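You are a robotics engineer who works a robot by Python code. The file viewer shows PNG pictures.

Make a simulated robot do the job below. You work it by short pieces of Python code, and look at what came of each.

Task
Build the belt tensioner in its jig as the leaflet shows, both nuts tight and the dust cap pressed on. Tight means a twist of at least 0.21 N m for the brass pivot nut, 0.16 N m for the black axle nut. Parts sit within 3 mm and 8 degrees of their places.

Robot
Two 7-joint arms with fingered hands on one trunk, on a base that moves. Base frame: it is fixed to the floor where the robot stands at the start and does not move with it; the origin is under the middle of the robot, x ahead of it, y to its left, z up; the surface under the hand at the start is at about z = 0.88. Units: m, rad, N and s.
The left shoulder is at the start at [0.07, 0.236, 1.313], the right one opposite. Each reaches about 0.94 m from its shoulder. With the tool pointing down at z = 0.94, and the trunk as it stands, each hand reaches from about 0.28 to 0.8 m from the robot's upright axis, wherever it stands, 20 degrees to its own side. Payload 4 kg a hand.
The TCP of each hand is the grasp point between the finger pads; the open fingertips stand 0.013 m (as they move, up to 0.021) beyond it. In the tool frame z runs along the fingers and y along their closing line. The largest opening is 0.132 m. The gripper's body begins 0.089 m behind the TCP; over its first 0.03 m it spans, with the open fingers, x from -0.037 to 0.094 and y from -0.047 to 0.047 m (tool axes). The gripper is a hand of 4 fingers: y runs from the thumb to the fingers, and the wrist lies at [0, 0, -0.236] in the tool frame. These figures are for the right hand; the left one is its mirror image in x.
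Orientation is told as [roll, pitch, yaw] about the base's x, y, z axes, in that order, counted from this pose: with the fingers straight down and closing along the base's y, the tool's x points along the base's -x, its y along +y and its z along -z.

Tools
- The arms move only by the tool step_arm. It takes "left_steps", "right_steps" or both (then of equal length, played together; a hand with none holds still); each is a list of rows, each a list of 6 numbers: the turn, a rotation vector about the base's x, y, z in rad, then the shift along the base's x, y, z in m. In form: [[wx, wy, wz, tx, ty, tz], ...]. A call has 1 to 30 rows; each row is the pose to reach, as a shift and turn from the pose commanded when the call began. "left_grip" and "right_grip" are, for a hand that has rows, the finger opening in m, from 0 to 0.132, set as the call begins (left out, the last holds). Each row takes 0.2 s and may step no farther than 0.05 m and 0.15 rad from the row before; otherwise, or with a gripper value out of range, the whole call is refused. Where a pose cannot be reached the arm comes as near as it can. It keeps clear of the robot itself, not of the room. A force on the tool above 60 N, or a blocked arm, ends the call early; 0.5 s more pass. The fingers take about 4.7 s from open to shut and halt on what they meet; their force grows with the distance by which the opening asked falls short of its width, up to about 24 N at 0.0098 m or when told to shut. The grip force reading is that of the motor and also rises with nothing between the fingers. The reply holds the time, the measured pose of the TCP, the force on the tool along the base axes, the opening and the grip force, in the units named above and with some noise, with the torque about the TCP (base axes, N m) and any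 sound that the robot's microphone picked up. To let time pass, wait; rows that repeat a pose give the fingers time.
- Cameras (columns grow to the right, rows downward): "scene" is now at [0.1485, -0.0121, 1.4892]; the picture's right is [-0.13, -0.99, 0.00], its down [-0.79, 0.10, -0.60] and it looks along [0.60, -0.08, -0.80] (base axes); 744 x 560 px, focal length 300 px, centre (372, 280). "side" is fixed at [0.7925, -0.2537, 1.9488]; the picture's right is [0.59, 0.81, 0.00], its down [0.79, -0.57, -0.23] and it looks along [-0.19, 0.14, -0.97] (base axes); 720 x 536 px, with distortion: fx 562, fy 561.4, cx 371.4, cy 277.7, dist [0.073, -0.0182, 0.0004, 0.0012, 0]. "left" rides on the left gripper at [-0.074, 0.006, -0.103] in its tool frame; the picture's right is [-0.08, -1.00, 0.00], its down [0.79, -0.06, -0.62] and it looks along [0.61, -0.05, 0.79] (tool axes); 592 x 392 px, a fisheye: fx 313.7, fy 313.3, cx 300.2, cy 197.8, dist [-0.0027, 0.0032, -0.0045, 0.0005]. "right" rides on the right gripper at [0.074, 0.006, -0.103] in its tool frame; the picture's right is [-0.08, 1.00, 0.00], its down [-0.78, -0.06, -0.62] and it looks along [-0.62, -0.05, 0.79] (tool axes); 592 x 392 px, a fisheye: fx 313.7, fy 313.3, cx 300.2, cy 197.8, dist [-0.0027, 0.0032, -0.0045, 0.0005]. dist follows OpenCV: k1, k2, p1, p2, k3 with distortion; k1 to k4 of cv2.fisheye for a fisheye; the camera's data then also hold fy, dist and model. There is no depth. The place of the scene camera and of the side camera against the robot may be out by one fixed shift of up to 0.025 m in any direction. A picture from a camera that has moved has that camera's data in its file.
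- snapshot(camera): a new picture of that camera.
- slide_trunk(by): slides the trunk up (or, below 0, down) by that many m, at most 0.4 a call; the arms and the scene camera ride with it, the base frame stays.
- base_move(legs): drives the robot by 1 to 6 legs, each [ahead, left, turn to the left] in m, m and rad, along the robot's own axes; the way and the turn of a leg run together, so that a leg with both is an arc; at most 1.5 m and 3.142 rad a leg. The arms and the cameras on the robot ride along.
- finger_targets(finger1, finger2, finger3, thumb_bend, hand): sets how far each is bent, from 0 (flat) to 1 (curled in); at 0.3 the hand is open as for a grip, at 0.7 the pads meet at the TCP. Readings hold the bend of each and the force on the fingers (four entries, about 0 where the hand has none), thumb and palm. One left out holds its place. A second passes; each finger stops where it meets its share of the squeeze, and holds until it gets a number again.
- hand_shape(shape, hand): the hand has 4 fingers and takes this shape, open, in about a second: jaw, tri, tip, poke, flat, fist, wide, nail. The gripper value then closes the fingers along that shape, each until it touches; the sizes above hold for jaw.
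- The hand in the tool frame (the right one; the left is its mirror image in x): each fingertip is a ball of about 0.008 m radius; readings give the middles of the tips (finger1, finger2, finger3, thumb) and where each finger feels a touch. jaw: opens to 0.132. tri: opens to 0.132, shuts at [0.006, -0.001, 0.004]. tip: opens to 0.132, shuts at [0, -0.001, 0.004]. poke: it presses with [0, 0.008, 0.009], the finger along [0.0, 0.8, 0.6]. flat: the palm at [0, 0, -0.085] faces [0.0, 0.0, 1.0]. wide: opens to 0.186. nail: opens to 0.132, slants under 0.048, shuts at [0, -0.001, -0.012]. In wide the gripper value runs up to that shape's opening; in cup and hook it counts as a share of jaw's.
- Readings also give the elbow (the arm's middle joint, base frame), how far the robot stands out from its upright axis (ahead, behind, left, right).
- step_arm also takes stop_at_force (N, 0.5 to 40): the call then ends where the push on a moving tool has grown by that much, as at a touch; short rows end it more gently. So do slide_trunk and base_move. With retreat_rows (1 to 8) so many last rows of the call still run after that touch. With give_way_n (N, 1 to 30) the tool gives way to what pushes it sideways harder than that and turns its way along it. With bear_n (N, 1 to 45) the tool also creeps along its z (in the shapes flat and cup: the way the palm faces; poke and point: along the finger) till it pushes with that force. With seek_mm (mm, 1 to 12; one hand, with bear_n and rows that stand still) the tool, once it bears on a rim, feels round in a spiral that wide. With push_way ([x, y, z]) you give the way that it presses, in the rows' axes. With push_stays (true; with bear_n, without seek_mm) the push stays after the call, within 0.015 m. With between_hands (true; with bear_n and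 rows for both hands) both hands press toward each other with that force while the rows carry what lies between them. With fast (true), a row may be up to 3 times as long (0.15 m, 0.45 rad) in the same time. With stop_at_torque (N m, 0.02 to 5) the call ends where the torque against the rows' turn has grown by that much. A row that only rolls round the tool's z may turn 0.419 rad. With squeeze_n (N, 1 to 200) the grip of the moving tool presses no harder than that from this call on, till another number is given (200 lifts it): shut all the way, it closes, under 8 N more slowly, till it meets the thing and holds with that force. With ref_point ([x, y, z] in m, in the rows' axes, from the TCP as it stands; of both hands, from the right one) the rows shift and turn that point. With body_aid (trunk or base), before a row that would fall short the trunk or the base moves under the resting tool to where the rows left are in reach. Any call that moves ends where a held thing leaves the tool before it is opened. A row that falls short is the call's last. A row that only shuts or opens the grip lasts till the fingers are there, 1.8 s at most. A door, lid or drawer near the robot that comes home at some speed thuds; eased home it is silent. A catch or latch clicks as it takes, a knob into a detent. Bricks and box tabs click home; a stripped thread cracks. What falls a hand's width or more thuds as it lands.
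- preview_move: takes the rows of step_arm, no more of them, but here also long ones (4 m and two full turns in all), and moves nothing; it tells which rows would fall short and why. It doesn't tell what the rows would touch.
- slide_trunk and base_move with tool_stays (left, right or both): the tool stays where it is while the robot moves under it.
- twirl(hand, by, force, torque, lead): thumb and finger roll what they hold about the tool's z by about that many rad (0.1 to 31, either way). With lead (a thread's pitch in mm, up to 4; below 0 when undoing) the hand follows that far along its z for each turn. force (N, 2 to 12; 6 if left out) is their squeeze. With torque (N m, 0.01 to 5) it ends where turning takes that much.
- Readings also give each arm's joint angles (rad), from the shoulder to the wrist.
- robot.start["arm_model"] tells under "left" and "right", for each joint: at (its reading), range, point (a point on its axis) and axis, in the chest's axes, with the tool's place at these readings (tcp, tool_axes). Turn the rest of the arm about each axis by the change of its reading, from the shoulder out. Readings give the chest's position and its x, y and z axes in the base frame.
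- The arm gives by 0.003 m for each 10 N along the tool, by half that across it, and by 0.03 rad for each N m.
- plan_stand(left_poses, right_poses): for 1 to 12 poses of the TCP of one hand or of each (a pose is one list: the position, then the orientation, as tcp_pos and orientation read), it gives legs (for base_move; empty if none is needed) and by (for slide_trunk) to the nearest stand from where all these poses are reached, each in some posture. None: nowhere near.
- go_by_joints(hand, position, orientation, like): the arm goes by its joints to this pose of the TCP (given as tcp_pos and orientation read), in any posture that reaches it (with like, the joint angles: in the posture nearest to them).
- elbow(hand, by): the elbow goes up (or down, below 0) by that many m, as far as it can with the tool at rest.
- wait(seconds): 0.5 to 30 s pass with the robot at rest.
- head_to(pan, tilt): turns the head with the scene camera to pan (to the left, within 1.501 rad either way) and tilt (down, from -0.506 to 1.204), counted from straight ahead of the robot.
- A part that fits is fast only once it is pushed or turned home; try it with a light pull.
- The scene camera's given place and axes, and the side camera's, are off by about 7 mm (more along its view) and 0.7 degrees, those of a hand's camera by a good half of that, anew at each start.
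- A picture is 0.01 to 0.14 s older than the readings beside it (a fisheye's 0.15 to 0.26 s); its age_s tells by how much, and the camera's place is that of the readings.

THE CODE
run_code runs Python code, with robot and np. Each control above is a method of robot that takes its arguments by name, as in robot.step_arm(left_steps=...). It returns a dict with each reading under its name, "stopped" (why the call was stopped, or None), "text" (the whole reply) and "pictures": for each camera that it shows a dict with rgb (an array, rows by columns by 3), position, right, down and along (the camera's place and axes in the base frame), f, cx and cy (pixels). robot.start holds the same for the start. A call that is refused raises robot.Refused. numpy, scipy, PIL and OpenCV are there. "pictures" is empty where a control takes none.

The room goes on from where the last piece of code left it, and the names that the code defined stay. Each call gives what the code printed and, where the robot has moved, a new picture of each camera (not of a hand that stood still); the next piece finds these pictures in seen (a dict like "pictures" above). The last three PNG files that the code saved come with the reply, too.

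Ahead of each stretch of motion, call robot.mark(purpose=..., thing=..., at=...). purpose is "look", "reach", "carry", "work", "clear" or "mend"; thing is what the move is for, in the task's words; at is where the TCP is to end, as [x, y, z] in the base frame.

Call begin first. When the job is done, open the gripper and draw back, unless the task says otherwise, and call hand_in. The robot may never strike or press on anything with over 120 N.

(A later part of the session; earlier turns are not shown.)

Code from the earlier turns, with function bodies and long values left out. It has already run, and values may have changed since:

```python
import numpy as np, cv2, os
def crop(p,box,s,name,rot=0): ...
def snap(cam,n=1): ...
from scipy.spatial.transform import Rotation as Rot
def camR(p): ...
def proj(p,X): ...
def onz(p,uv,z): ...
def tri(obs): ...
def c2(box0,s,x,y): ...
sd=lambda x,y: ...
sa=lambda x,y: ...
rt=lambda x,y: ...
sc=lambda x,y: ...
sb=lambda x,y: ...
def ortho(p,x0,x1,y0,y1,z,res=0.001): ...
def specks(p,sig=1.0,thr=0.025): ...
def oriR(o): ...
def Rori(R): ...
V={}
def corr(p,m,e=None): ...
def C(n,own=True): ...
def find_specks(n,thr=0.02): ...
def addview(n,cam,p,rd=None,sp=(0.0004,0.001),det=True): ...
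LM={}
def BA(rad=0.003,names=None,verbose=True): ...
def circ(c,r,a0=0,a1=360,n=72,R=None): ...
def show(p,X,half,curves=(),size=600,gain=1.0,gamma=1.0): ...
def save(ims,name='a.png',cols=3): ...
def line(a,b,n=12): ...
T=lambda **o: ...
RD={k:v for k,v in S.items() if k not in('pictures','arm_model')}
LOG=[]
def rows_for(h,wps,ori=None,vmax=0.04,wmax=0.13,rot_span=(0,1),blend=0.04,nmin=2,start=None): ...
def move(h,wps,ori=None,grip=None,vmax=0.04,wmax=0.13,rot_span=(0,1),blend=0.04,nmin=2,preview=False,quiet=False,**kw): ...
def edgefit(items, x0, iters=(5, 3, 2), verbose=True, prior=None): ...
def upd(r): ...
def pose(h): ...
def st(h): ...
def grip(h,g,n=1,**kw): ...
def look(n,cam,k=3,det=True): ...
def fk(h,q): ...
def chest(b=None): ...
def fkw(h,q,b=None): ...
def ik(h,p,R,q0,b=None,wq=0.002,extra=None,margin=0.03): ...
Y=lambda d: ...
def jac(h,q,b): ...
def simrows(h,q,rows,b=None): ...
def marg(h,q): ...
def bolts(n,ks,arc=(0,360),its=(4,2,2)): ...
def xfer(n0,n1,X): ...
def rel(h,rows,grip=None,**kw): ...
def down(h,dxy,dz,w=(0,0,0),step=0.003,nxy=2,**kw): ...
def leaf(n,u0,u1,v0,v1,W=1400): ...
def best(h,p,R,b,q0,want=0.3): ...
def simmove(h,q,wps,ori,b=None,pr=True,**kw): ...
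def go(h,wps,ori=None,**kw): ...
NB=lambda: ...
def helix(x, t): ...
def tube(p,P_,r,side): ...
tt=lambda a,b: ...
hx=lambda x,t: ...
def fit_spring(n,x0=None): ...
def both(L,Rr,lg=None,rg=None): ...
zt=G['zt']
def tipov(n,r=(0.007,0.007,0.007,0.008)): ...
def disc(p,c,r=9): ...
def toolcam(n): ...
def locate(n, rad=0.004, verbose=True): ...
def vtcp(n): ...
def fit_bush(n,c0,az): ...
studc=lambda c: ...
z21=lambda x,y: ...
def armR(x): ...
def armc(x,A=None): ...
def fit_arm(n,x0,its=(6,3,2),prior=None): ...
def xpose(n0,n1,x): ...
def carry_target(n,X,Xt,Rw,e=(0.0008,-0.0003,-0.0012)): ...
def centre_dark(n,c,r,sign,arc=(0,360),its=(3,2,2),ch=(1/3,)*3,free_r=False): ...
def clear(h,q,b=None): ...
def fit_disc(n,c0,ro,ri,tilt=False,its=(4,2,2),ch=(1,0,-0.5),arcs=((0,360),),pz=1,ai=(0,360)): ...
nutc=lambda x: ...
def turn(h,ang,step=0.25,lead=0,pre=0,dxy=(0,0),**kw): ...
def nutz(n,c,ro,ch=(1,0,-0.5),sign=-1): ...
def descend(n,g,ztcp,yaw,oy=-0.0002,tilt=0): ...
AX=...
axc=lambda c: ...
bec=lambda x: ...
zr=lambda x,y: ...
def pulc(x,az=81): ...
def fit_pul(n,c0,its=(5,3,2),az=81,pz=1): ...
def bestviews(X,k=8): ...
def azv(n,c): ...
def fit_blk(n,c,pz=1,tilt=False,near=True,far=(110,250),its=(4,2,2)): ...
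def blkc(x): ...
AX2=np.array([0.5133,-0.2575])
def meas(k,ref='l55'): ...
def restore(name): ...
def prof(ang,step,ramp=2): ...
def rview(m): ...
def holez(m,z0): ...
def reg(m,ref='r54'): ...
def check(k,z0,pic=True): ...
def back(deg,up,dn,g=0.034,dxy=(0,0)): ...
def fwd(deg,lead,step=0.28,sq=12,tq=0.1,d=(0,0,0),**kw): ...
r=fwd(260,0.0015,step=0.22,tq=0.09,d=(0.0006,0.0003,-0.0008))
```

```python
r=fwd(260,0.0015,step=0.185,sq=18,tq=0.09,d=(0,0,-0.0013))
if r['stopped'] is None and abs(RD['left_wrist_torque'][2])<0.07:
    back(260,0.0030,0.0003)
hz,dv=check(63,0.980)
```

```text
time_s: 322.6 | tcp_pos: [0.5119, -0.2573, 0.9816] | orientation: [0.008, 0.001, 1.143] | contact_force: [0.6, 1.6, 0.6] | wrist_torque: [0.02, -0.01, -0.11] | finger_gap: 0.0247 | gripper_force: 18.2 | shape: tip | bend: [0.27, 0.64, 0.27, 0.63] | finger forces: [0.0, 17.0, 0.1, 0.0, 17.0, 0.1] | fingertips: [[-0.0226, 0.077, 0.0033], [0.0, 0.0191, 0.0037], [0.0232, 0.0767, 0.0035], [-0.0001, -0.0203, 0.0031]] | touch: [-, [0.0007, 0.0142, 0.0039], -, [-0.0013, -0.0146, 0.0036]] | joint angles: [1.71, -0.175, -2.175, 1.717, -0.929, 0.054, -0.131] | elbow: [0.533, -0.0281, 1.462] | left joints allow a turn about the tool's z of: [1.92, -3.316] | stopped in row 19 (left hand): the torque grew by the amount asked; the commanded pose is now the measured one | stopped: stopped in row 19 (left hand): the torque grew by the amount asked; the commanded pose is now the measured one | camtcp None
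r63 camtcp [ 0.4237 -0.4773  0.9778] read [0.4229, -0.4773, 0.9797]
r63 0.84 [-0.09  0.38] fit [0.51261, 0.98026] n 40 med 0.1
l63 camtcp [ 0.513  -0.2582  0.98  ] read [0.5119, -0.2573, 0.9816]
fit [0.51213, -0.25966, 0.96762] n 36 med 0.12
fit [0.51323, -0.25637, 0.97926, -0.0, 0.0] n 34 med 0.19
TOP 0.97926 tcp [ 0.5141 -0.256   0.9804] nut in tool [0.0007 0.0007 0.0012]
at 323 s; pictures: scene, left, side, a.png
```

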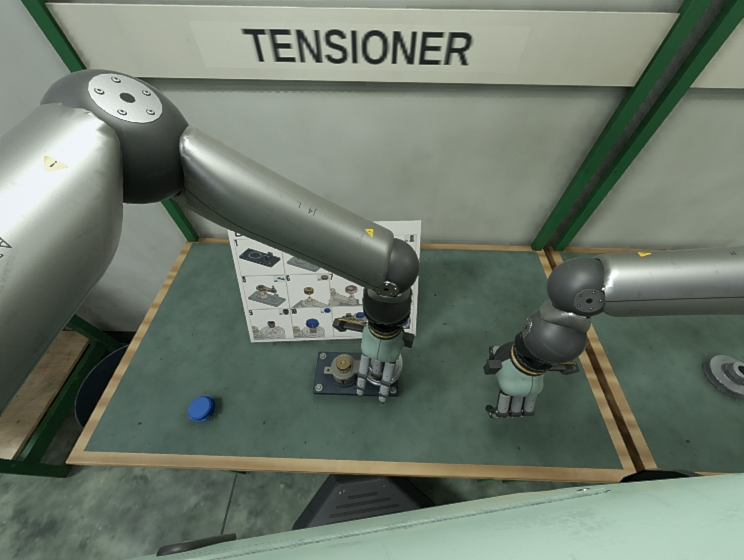

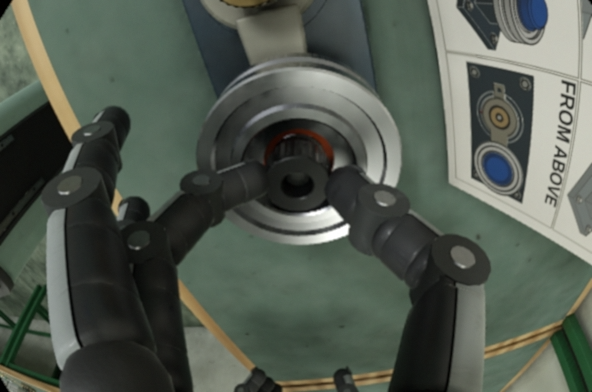

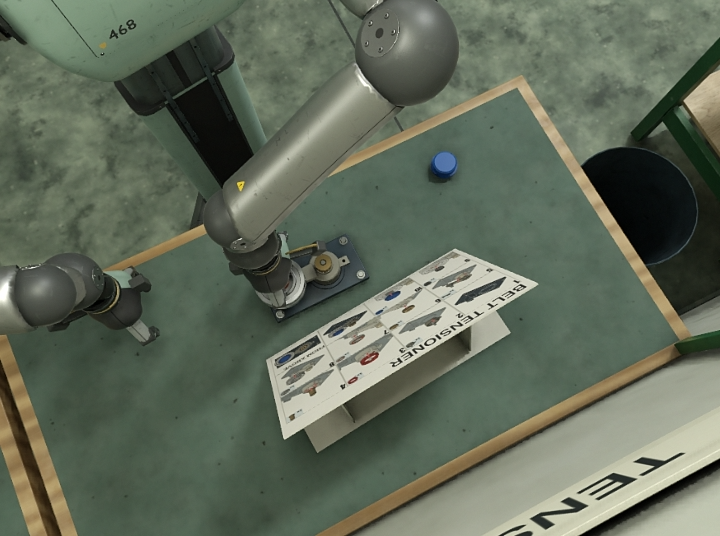

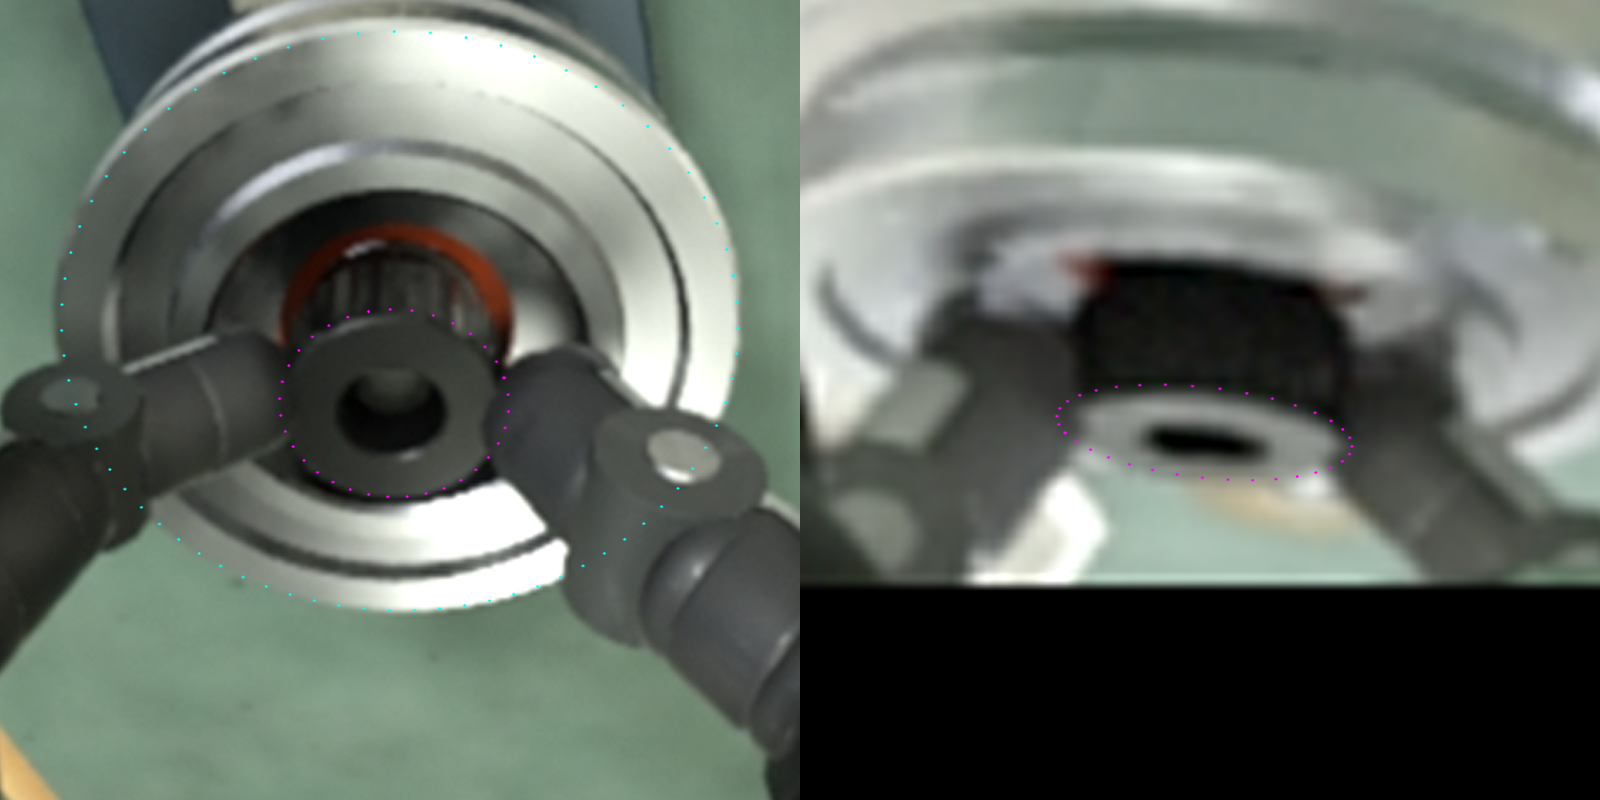

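```python
def tighten(ang,tq,step=0.03):
    n=int(np.ceil(ang/step)); a=-np.r_[np.linspace(0,ang,n+1)[1:],ang]
    rows=np.zeros((len(a),6)); rows[:,2]=a
    return rel('left',rows,stop_at_torque=tq)
r=tighten(0.5,0.28)
```

```text
time_s: 327.0 | tcp_pos: [0.5119, -0.2574, 0.9817] | orientation: [0.005, -0.002, 0.8] | contact_force: [-1.5, 1.2, 0.3] | wrist_torque: [-0.01, 0.02, 0.25] | finger_gap: 0.0247 | gripper_force: 17.6 | shape: tip | bend: [0.27, 0.64, 0.27, 0.63] | finger forces: [0.0, 17.3, 0.0, 0.1, 16.5, 0.1] | fingertips: [[-0.0226, 0.077, 0.0033], [0.0, 0.0191, 0.0037], [0.0232, 0.0767, 0.0035], [-0.0001, -0.0203, 0.0031]] | touch: [-, [0.0005, 0.0144, 0.0036], -, [0.0014, -0.0128, 0.0031]] | joint angles: [1.696, -0.175, -2.173, 1.709, -0.939, 0.044, -0.482] | elbow: [0.5341, -0.0279, 1.4588] | left joints allow a turn about the tool's z of: [1.92, -3.665] | stopped in row 13 (left hand): the torque grew by the amount asked; the commanded pose is now the measured one | stopped: stopped in row 13 (left hand): the torque grew by the amount asked; the commanded pose is now the measured one | camtcp None
at 327 s; pictures: scene, left, side
```

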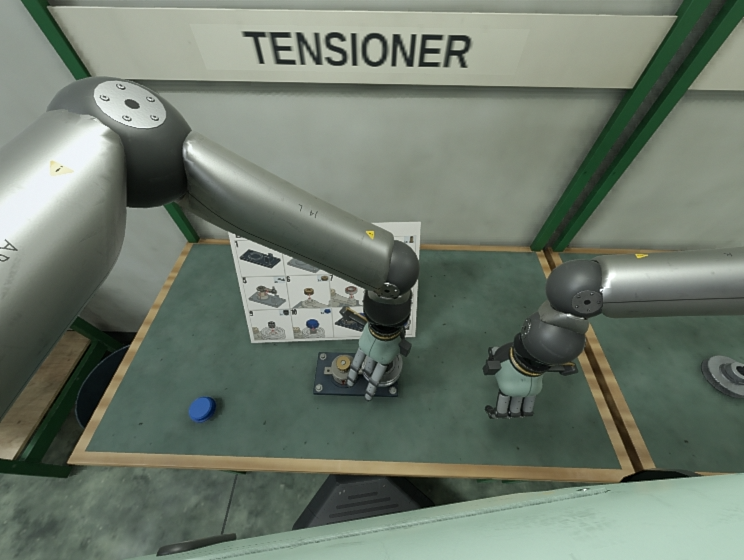

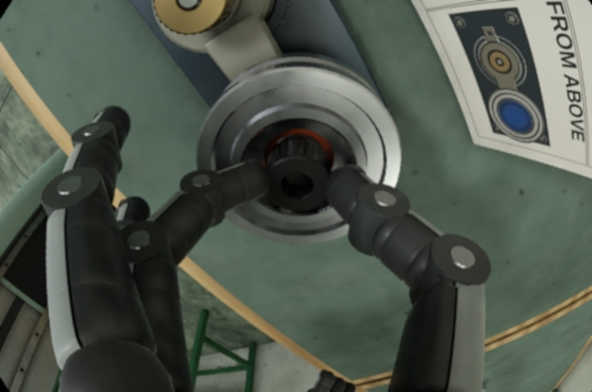

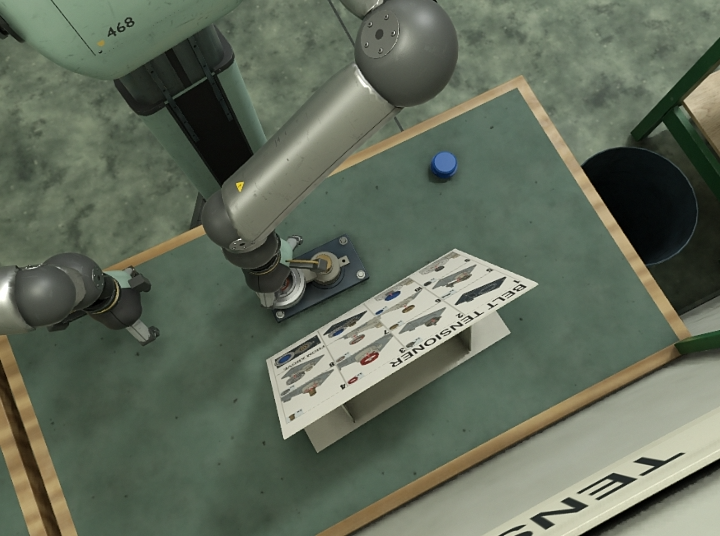

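```python
for i in range(2):
    upd(robot.wait(seconds=0.5)); st('left')
```

```text
time_s: 327.6 | tcp_pos: [0.512, -0.2574, 0.9817] | orientation: [0.005, -0.002, 0.8] | contact_force: [-0.7, -1.1, -0.1] | mean force: [-0.7, -0.21, -0.11] | wrist_torque: [-0.01, 0.04, 0.23] | finger_gap: 0.0247 | gripper_force: 18.2 | shape: tip | bend: [0.27, 0.64, 0.27, 0.63] | finger forces: [0.0, 17.3, 0.0, 0.0, 16.5, 0.0] | fingertips: [[-0.0226, 0.077, 0.0033], [0.0, 0.0191, 0.0037], [0.0232, 0.0767, 0.0035], [-0.0001, -0.0203, 0.0031]] | touch: [-, [0.0006, 0.0134, 0.0041], -, [0.001, -0.0135, 0.0031]] | joint angles: [1.696, -0.175, -2.173, 1.709, -0.939, 0.042, -0.482] | elbow: [0.5341, -0.0279, 1.4588] | stopped: None | camtcp None
time_s: 328.1 | tcp_pos: [0.512, -0.2574, 0.9817] | orientation: [0.005, -0.002, 0.8] | contact_force: [-1.8, 0.2, 0.1] | mean force: [-1.24, -0.39, -0.18] | wrist_torque: [0.0, 0.02, 0.21] | finger_gap: 0.0247 | gripper_force: 17.3 | shape: tip | bend: [0.27, 0.64, 0.27, 0.63] | finger forces: [0.0, 17.2, 0.0, 0.1, 16.5, 0.0] | fingertips: [[-0.0226, 0.077, 0.0033], [0.0, 0.0191, 0.0037], [0.0232, 0.0767, 0.0035], [-0.0001, -0.0203, 0.0031]] | touch: [-, [0.0, 0.0136, 0.0039], -, [0.0016, -0.0133, 0.0029]] | joint angles: [1.696, -0.175, -2.173, 1.709, -0.939, 0.042, -0.482] | elbow: [0.5341, -0.0279, 1.4588] | stopped: None | camtcp None
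at 328 s; pictures: scene, side
```

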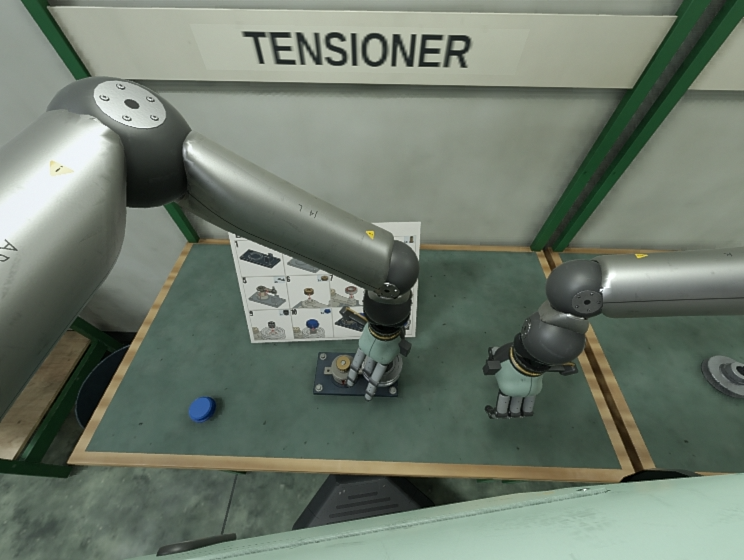

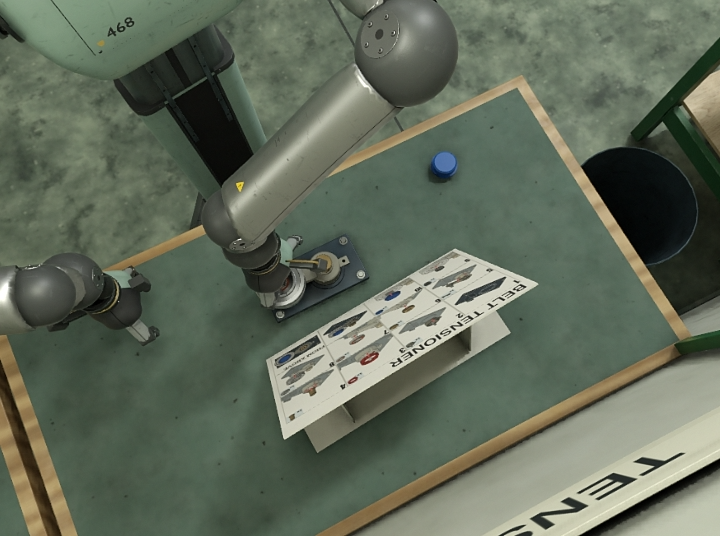

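```python
BL=(-1,0,1)
vs=['left0','r13','r12','l40','l55','l22']
cp=LM['cap'].copy()
def capc(c,n=None,P=None,R=None):
    P=CP if P is None else P; R=np.eye(3) if R is None else R; c=np.asarray(c[:3]); z=R[:,2]
    return [circ(c,P[0],n=36,R=R),circ(c-z*0.002,P[1],n=36,R=R),circ(c-z*P[3],P[2],n=36,R=R),circ(c-z*P[4],P[2],n=36,R=R),circ(c-z*P[6],P[5],n=36,R=R)]
CP=[0.021,0.023,0.026,0.012,0.014,0.0235,0.019]
save([show(n,cp-[0,0,0.01],0.036,capc(cp),size=600,gain=1.5,gamma=0.8) for n in vs],'a.png')
save([show(n,cp-[0,0,0.01],0.036,size=600,gain=2.5,gamma=0.7) for n in ['r13','l38','l49']],'b.png')
qL=np.array(RD['left_joint angles'])
for y in (46,10,-30):
    print(y)
    q=simmove('left',qL,[[0.512,-0.257,1.015],[0.495,0.0,1.01],[0.487,0.148,0.935]],y)
    q=simmove('left',q,[[0.487,0.148,0.9]],y)
    q=simmove('left',q,[[0.487,0.148,0.95],[0.5,-0.08,1.02],[0.5136,-0.2575,1.01]],y)
```

```text
46
 rows 15 err 0.0 marg 0.01 clr [0.257 0.211 0.14  0.128 0.1   0.21 ] q [ 1.75  0.96 -2.56  2.08 -0.76 -0.28 -1.39] elbow [0.41 0.33 1.45]
 rows 2 err 0.0 marg 0.01 clr [0.258 0.228 0.161 0.185 0.113 0.218] q [ 1.65  0.92 -2.55  2.   -0.68 -0.29 -1.42] elbow [0.42 0.32 1.43]
 rows 15 err 0.0 marg 0.01 clr [0.261 0.219 0.148 0.135 0.108 0.217] q [ 1.68 -0.11 -2.05  1.73 -1.07  0.03 -0.51] elbow [ 0.54 -0.01  1.46]
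10
 rows 15 err 0.0 marg 0.0 clr [0.257 0.211 0.14  0.127 0.1   0.21 ] q [ 1.75  0.96 -2.56  2.08 -0.76 -0.28 -2.02] elbow [0.41 0.33 1.45]
 rows 2 err 0.0 marg 0.01 clr [0.258 0.228 0.161 0.143 0.134 0.241] q [ 1.65  0.92 -2.56  2.   -0.68 -0.29 -2.05] elbow [0.42 0.32 1.43]
 rows 15 err 0.0 marg 0.01 clr [0.261 0.219 0.148 0.111 0.132 0.235] q [ 1.68 -0.11 -2.05  1.73 -1.07  0.03 -1.14] elbow [ 0.54 -0.01  1.46]
-30
 rows 15 err 0.0 marg 0.0 clr [0.257 0.211 0.14  0.127 0.101 0.211] q [ 1.75  0.96 -2.56  2.08 -0.76 -0.27 -2.71] elbow [0.41 0.33 1.45]
 rows 2 err 0.0 marg 0.01 clr [0.258 0.228 0.161 0.118 0.161 0.25 ] q [ 1.65  0.91 -2.56  2.   -0.68 -0.29 -2.74] elbow [0.43 0.32 1.43]
 rows 15 err 0.0 marg 0.0 clr [0.261 0.219 0.148 0.111 0.101 0.232] q [ 1.68 -0.11 -2.05  1.73 -1.06  0.03 -1.84] elbow [ 0.54 -0.01  1.46]
at 328 s; pictures: a.png, b.png
```

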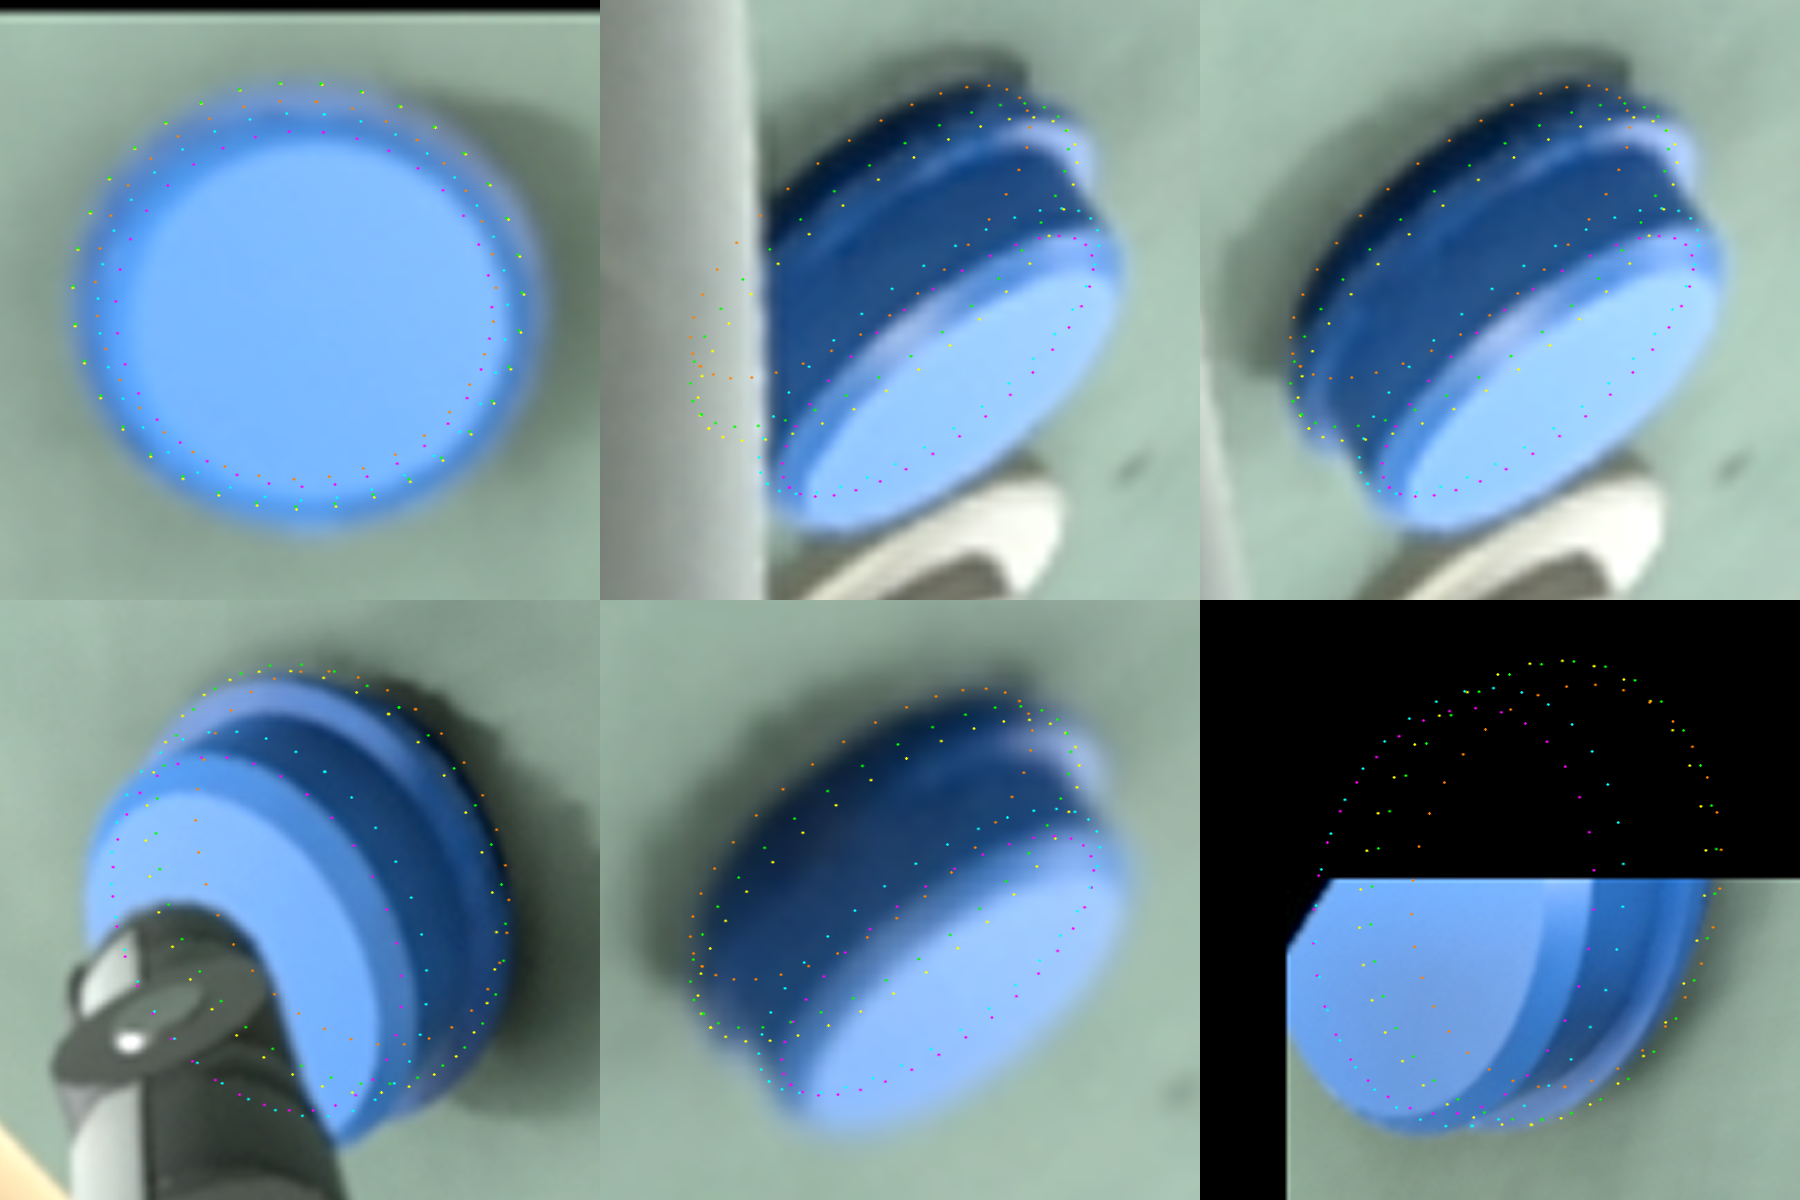

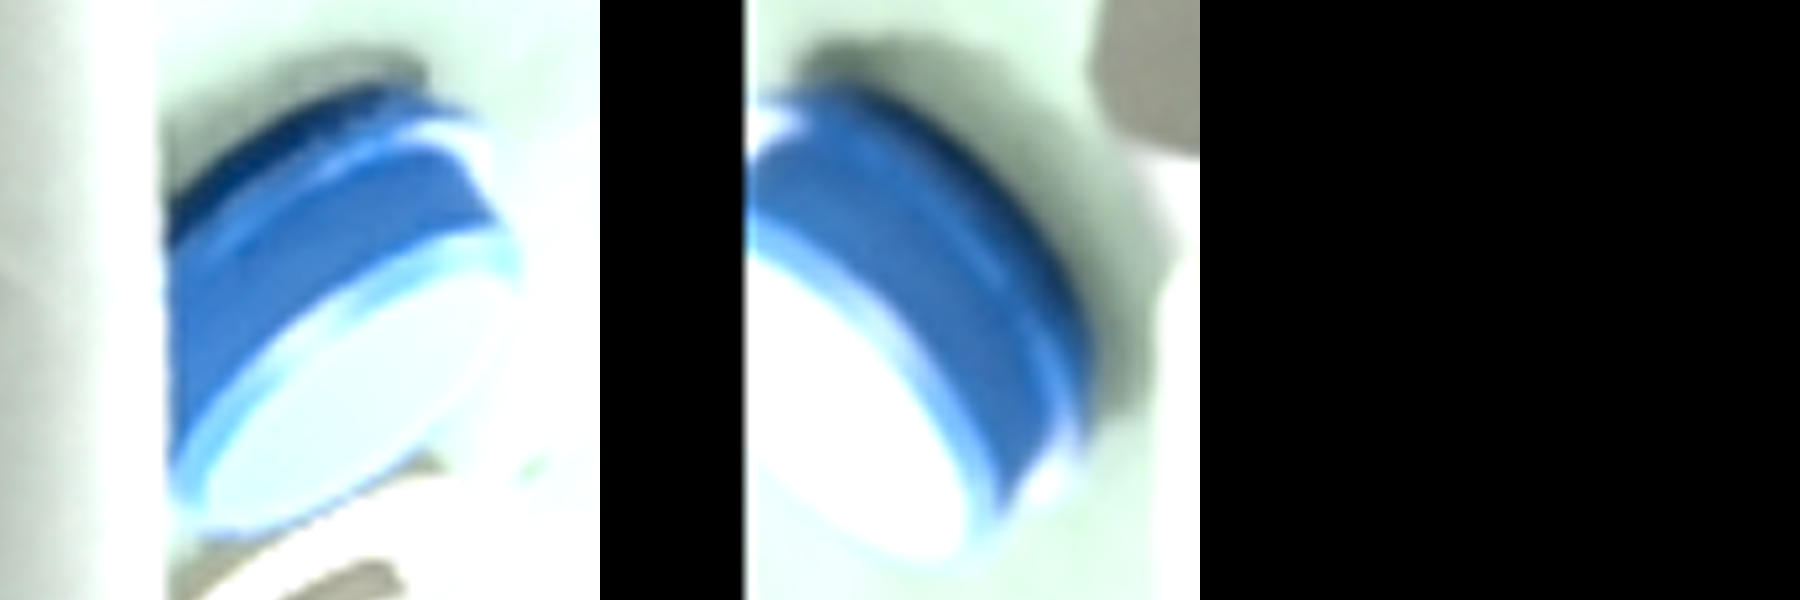

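```python
robot.mark(purpose='reach',thing='dust cap',at=[0.487,0.1475,0.902])
p0,R0c=pose('left')
pre=np.array([[0,0,0,0,0,z] for z in (0.0006,0.0018,0.005)])
rw=rows_for('left',[[p0[0],p0[1],1.025],[0.495,0.0,1.01],[0.486,0.146,0.945]],46,vmax=0.04,blend=0.03,start=(p0+[0,0,0.005],R0c)); rw[:,5]+=0.005
rows=np.vstack([pre,rw]); print(rows[:8,3:].round(4))
pr=robot.preview_move(left_steps=rows.round(5).tolist()); print(pr['text']); assert 'every row' in pr['text']
r=rel('left',rows,grip=0.07); assert r['stopped'] is None
upd(robot.hand_shape(shape='jaw',hand='left')); st('left')
look('l64','left'); locate('l64'); rview('r64'); reg('r64'); holez('r64',0.980)
save([show('l64',cp,0.05,size=800,gain=1.3),show('r64',[*AX2,0.965],0.055,size=800,gain=1.2)],cols=2)
```

```text
[[ 0.      0.      0.0006]
 [ 0.      0.      0.0018]
 [ 0.      0.      0.005 ]
 [ 0.      0.      0.0112]
 [-0.0001  0.0008  0.0297]
 [-0.0018  0.0269  0.0416]
 [-0.0042  0.064   0.0396]
 [-0.0067  0.1011  0.0374]]
every row is in reach
left fingertips at the last pose, as now bent (base frame): [[0.448, 0.216, 0.94], [0.473, 0.159, 0.94], [0.415, 0.183, 0.94], [0.501, 0.132, 0.941]]
time_s: 334.0 | tcp_pos: [0.4854, 0.1467, 0.944] | orientation: [0.003, -0.003, 0.793] | contact_force: [-0.1, 0.3, 0.0] | wrist_torque: [0.0, 0.01, -0.02] | finger_gap: 0.071 | gripper_force: 0.1 | shape: tip | bend: [0.0, 0.49, 0.02, 0.48] | finger forces: [0.1, 0.0, 0.0, 0.1, 0.0, 0.1] | fingertips: [[-0.0231, 0.103, -0.0119], [-0.0005, 0.0431, 0.0049], [0.0234, 0.1019, -0.0119], [-0.0004, -0.0447, 0.0038]] | joint angles: [1.484, 1.126, -2.129, 2.103, -1.021, -0.344, -1.457] | elbow: [0.3673, 0.3611, 1.4049] | left joints allow a turn about the tool's z of: [1.571, -4.538] | stopped: None | camtcp None
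time_s: 334.9 | tcp_pos: [0.4855, 0.1466, 0.9441] | orientation: [0.001, -0.003, 0.793] | contact_force: [0.7, -1.4, -0.7] | wrist_torque: [0.01, 0.02, 0.01] | finger_gap: 0.1317 | gripper_force: 0.1 | shape: jaw | bend: [0.28, 0.31, 0.28, 0.31] | finger forces: [0.1, 0.0, 0.0, 0.1, 0.0, 0.0] | fingertips: [[-0.0223, 0.0765, 0.0053], [0.0002, 0.0736, 0.0058], [0.0232, 0.076, 0.0046], [0.0002, -0.072, 0.0053]] | joint angles: [1.484, 1.126, -2.129, 2.103, -1.021, -0.344, -1.457] | elbow: [0.3673, 0.3611, 1.4049] | stopped: None | camtcp None
l64 camtcp [0.4866 0.1466 0.9434] read [0.4855, 0.1466, 0.9441]
l64 located on 10 e [ 1.  -0.8 -0.7  0.  -0.9  0.5]
r64 camtcp [ 0.4228 -0.4756  0.9793] read [0.4223, -0.4766, 0.9792]
r64 0.97 [-0.26 -0.59] fit [0.51242, 0.98018] n 40 med 0.15
at 335 s; pictures: scene, left, side, a.png
```

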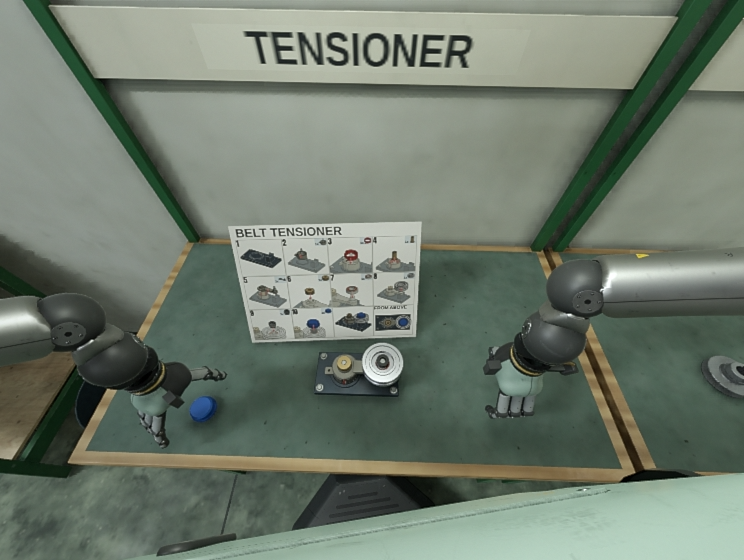

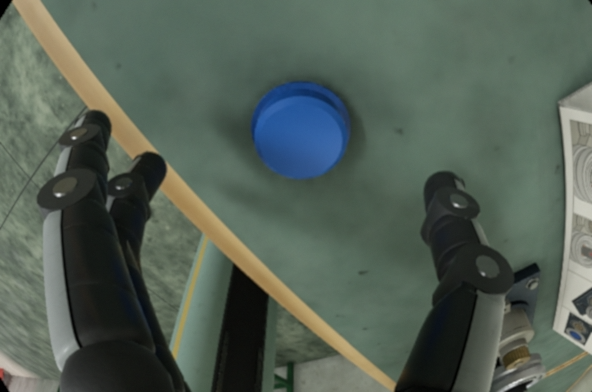

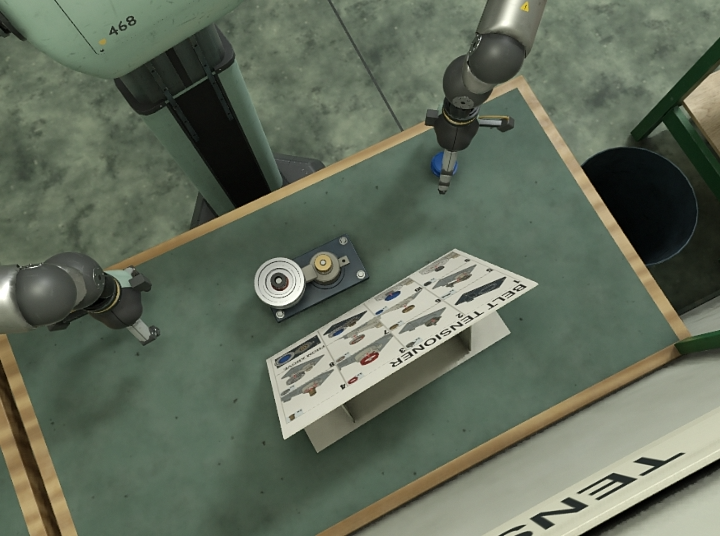

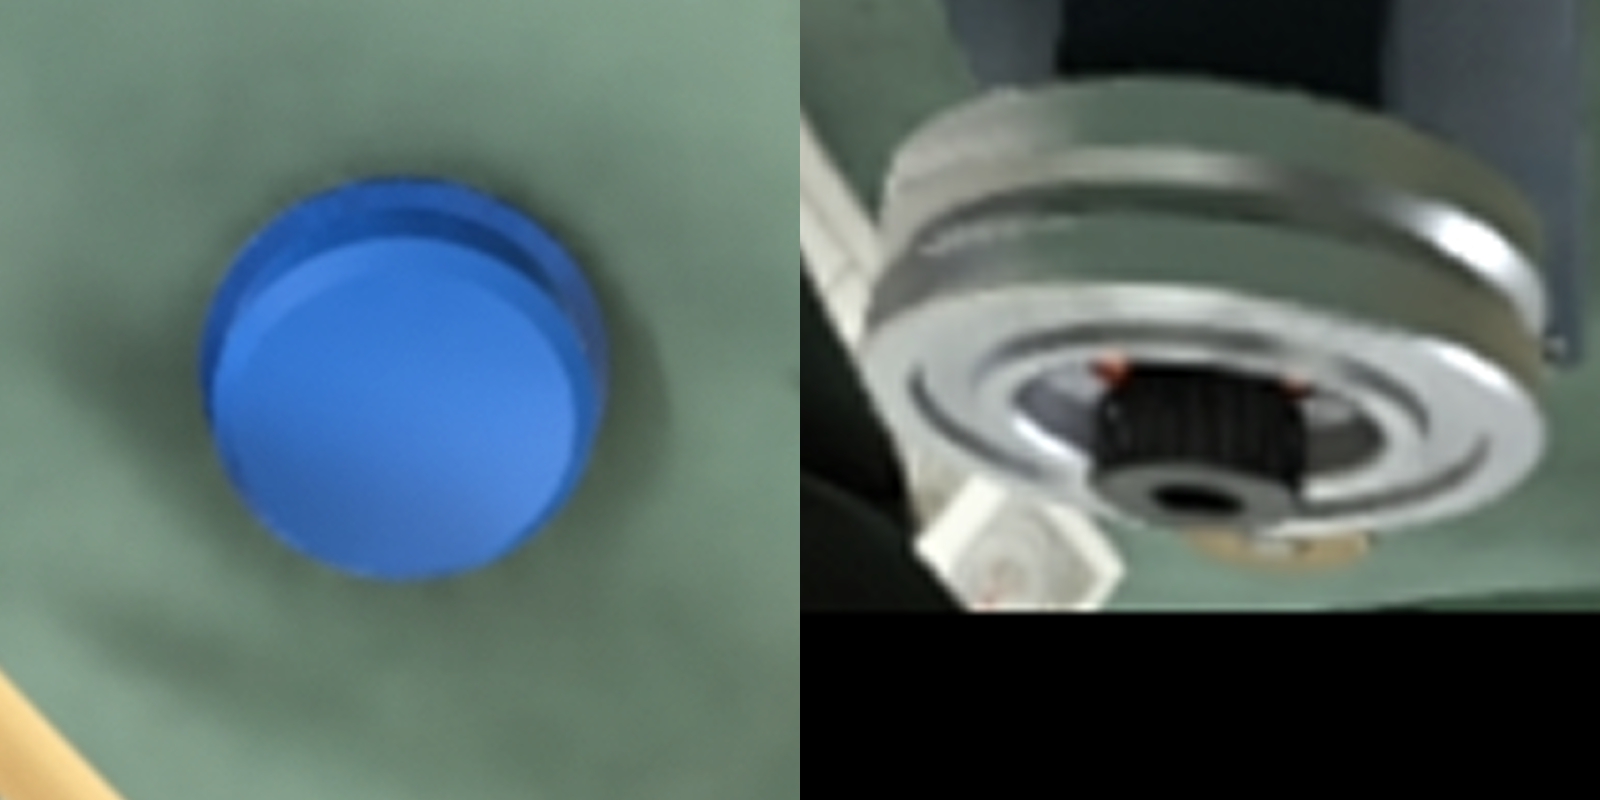

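```python
look('scene64','scene'); locate('scene64')
# x: cx,cy,ztop,rtop,rup,dch,rfl,zfl(bottom),rsk
it=[]
def add(n,top=None,sh=None,fl=None,sk=None):
    a=azv(n,cp)
    if top: it.append((n,lambda x:circ(x[:3],x[3],a+top[0],a+top[1],30),-1,(0,0,1)))
    if sh: it.append((n,lambda x:circ(x[:3]-[0,0,x[5]],x[4],a+sh[0],a+sh[1],30),-1,(0,0,1)))
    if fl: it.append((n,lambda x:circ([x[0],x[1],x[7]],x[6],a+fl[0],a+fl[1],30),-1,BL))
    if sk: it.append((n,lambda x:circ([x[0],x[1],zt],x[8],a+sk[0],a+sk[1],14),1,(1,1,0)))
add('l64',top=(0,360),sh=(-80,80),fl=(-95,95)); add('r12',top=(-80,80),sh=(-70,70),sk=(-35,35)); add('r13',top=(-80,80),sh=(-60,60)); add('left0',top=(0,360),fl=(0,360)); add('l55',sh=(-60,60)); add('l38',top=(-50,50),sh=(-50,50),sk=(-30,30))
xc=edgefit(it,[0.4875,0.147,0.906,0.0213,0.024,0.003,0.027,0.888,0.0235],iters=(3,2,1.5,1.5))
CP=[xc[3],xc[4],xc[6],xc[2]-xc[7]-0.002,xc[2]-xc[7],xc[8],xc[2]-zt]; DCH=xc[5]
def capc(c,n=None,P=None,R=None):
    P=CP if P is None else P; R=np.eye(3) if R is None else R; c=np.asarray(c[:3]); z=R[:,2]
    return [circ(c,P[0],n=36,R=R),circ(c-z*DCH,P[1],n=36,R=R),circ(c-z*P[3],P[2],n=36,R=R),circ(c-z*P[4],P[2],n=36,R=R),circ(c-z*P[6],P[5],n=36,R=R)]
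save([show(n,xc[:3]-[0,0,0.012],0.036,capc(xc),size=600,gain=1.5,gamma=0.8) for n in ['l64','r12','l40']],'a.png'); print(vtcp('l64')[0])
```

```text
scene64 located on 79 e [ 0.3 -0.1  0.4  0.2  0.4  0.2]
fit [0.48707, 0.14613, 0.90614, 0.02094, 0.02383, 0.00308, 0.02704, 0.88927, 0.02264] n 344 med 0.21
[0.4877 0.1457 0.9426]
at 335 s; pictures: a.png
```

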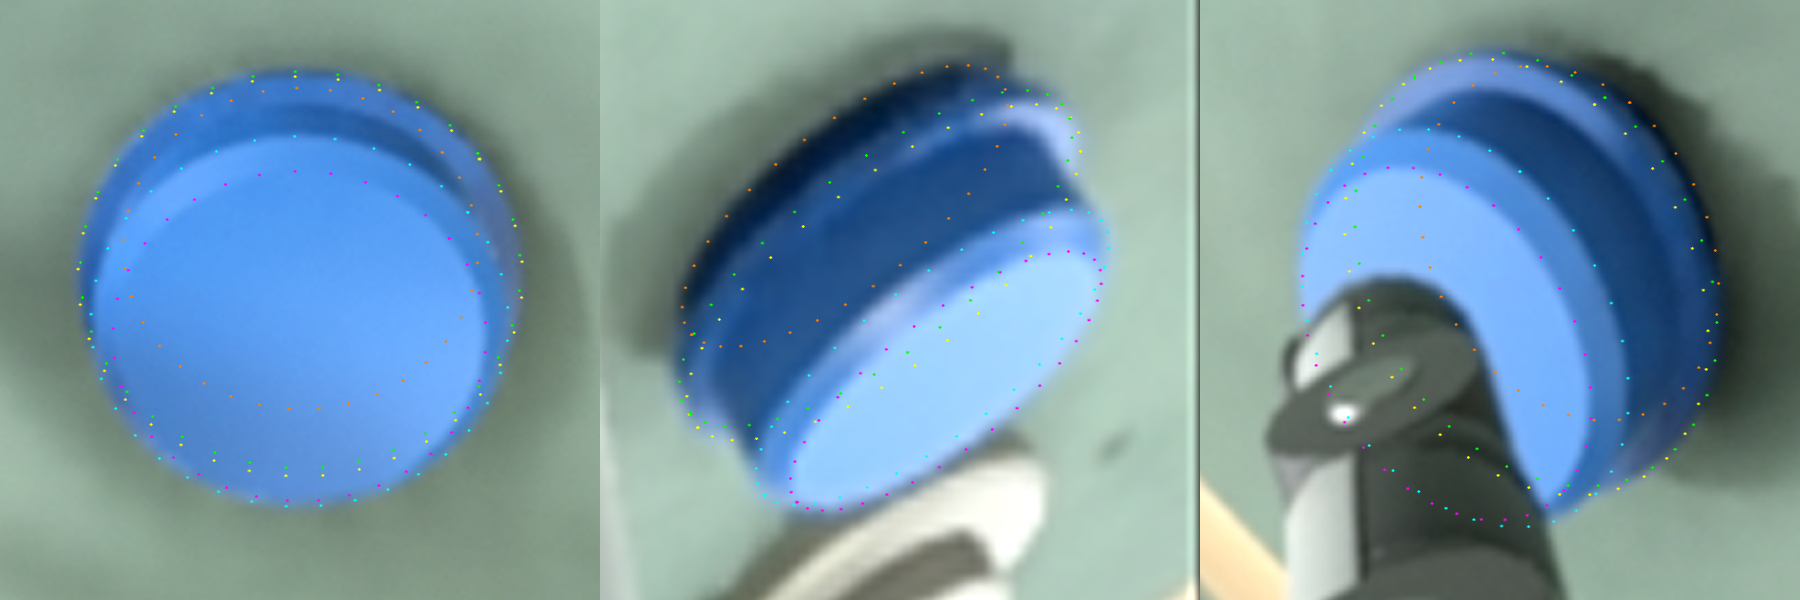

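```python
def fit_cap(n,c,pz=1,tilt=False,fl=(-60,60),its=(4,2,1.5),far=(130,230)):
    a=azv(n,np.array(c[:3])); Rr=lambda x:Rot.from_rotvec([x[3],x[4],0]).as_matrix()
    it=[(n,lambda x:circ(x[:3]-Rr(x)[:,2]*DCH,CP[1],a-70,a+70,30,Rr(x)),-1,(0,0,1)),
        (n,lambda x:circ(x[:3]-Rr(x)[:,2]*DCH,CP[1],a+far[0],a+far[1],30,Rr(x)),-1,BL),
        (n,lambda x:circ(x[:3]-Rr(x)[:,2]*CP[4],CP[2],a+fl[0],a+fl[1],30,Rr(x)),-1,BL),
        (n,lambda x:circ(x[:3],CP[0],a-110,a+110,30,Rr(x)),0,(0,0.5,0.5))]
    fit_cap.it=it
    return edgefit(it,[*c[:3],0,0],iters=its,prior=[1,1,pz]+[0.2 if tilt else 1e-4]*2)
x=fit_cap('l64',xc,pz=1e-5)
p,R=vtcp('l64'); g=np.array([x[0],x[1],0])-R@[0,-0.001,0]; d=g[:2]-p[:2]; dz=0.9045-p[2]; print(d,dz)
w=Rot.from_matrix(Y(46)@R.T).as_rotvec(); m=8; t=np.arange(1,m+1)/m; zs=dz*(1-np.cos(np.pi*t))/2; u=np.minimum(1,t*1.7)[:,None]
rel('left',np.c_[u*w,u*d,zs],grip=0.068)
look('l65','left'); locate('l65'); x=fit_cap('l65',x,pz=1e-5); x2=fit_cap('l65',x); p,R=vtcp('l65'); off=R.T@(x[:3]-p); print('tcp',p,'cap in tool',off,R.T@(x2[:3]-p))
save([show('l65',x[:3],0.05,[i[1](x) for i in fit_cap.it],size=800,gain=1.3)])
```

```text
fit [0.48708, 0.14619, 0.90614, 1e-05, -1e-05] n 120 med 0.22
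[-0.0014  0.0012] -0.03812549040700375
time_s: 337.0 | tcp_pos: [0.4854, 0.1464, 0.9054] | orientation: [-0.003, 0.009, 0.798] | contact_force: [-0.4, -0.1, 0.0] | wrist_torque: [-0.01, 0.01, -0.02] | finger_gap: 0.0665 | gripper_force: 0.1 | shape: jaw | bend: [0.51, 0.5, 0.5, 0.49] | finger forces: [0.1, 0.1, 0.1, 0.0, 0.0, 0.0] | fingertips: [[-0.023, 0.0403, 0.0058], [0.0, 0.0404, 0.0053], [0.0229, 0.0403, 0.0049], [-0.0003, -0.0446, 0.0037]] | joint angles: [1.389, 1.086, -2.142, 2.012, -0.916, -0.363, -1.515] | elbow: [0.3778, 0.355, 1.3865] | left joints allow a turn about the tool's z of: [1.571, -4.538] | stopped: None | camtcp None
l65 camtcp [0.4851 0.1466 0.9057] read [0.4854, 0.1464, 0.9054]
l65 located on 8 e [ 1.1 -0.9 -0.7  0.2 -0.1 -0. ]
fit [0.48703, 0.14631, 0.90613, 2e-05, -2e-05] n 120 med 0.2
fit [0.48692, 0.14607, 0.90567, 1e-05, -1e-05] n 120 med 0.19
tcp [0.4862 0.1457 0.905 ] cap in tool [-0.001  -0.0001 -0.0012] [-0.0007 -0.0002 -0.0007]
at 337 s; pictures: scene, left, side, a.png
```

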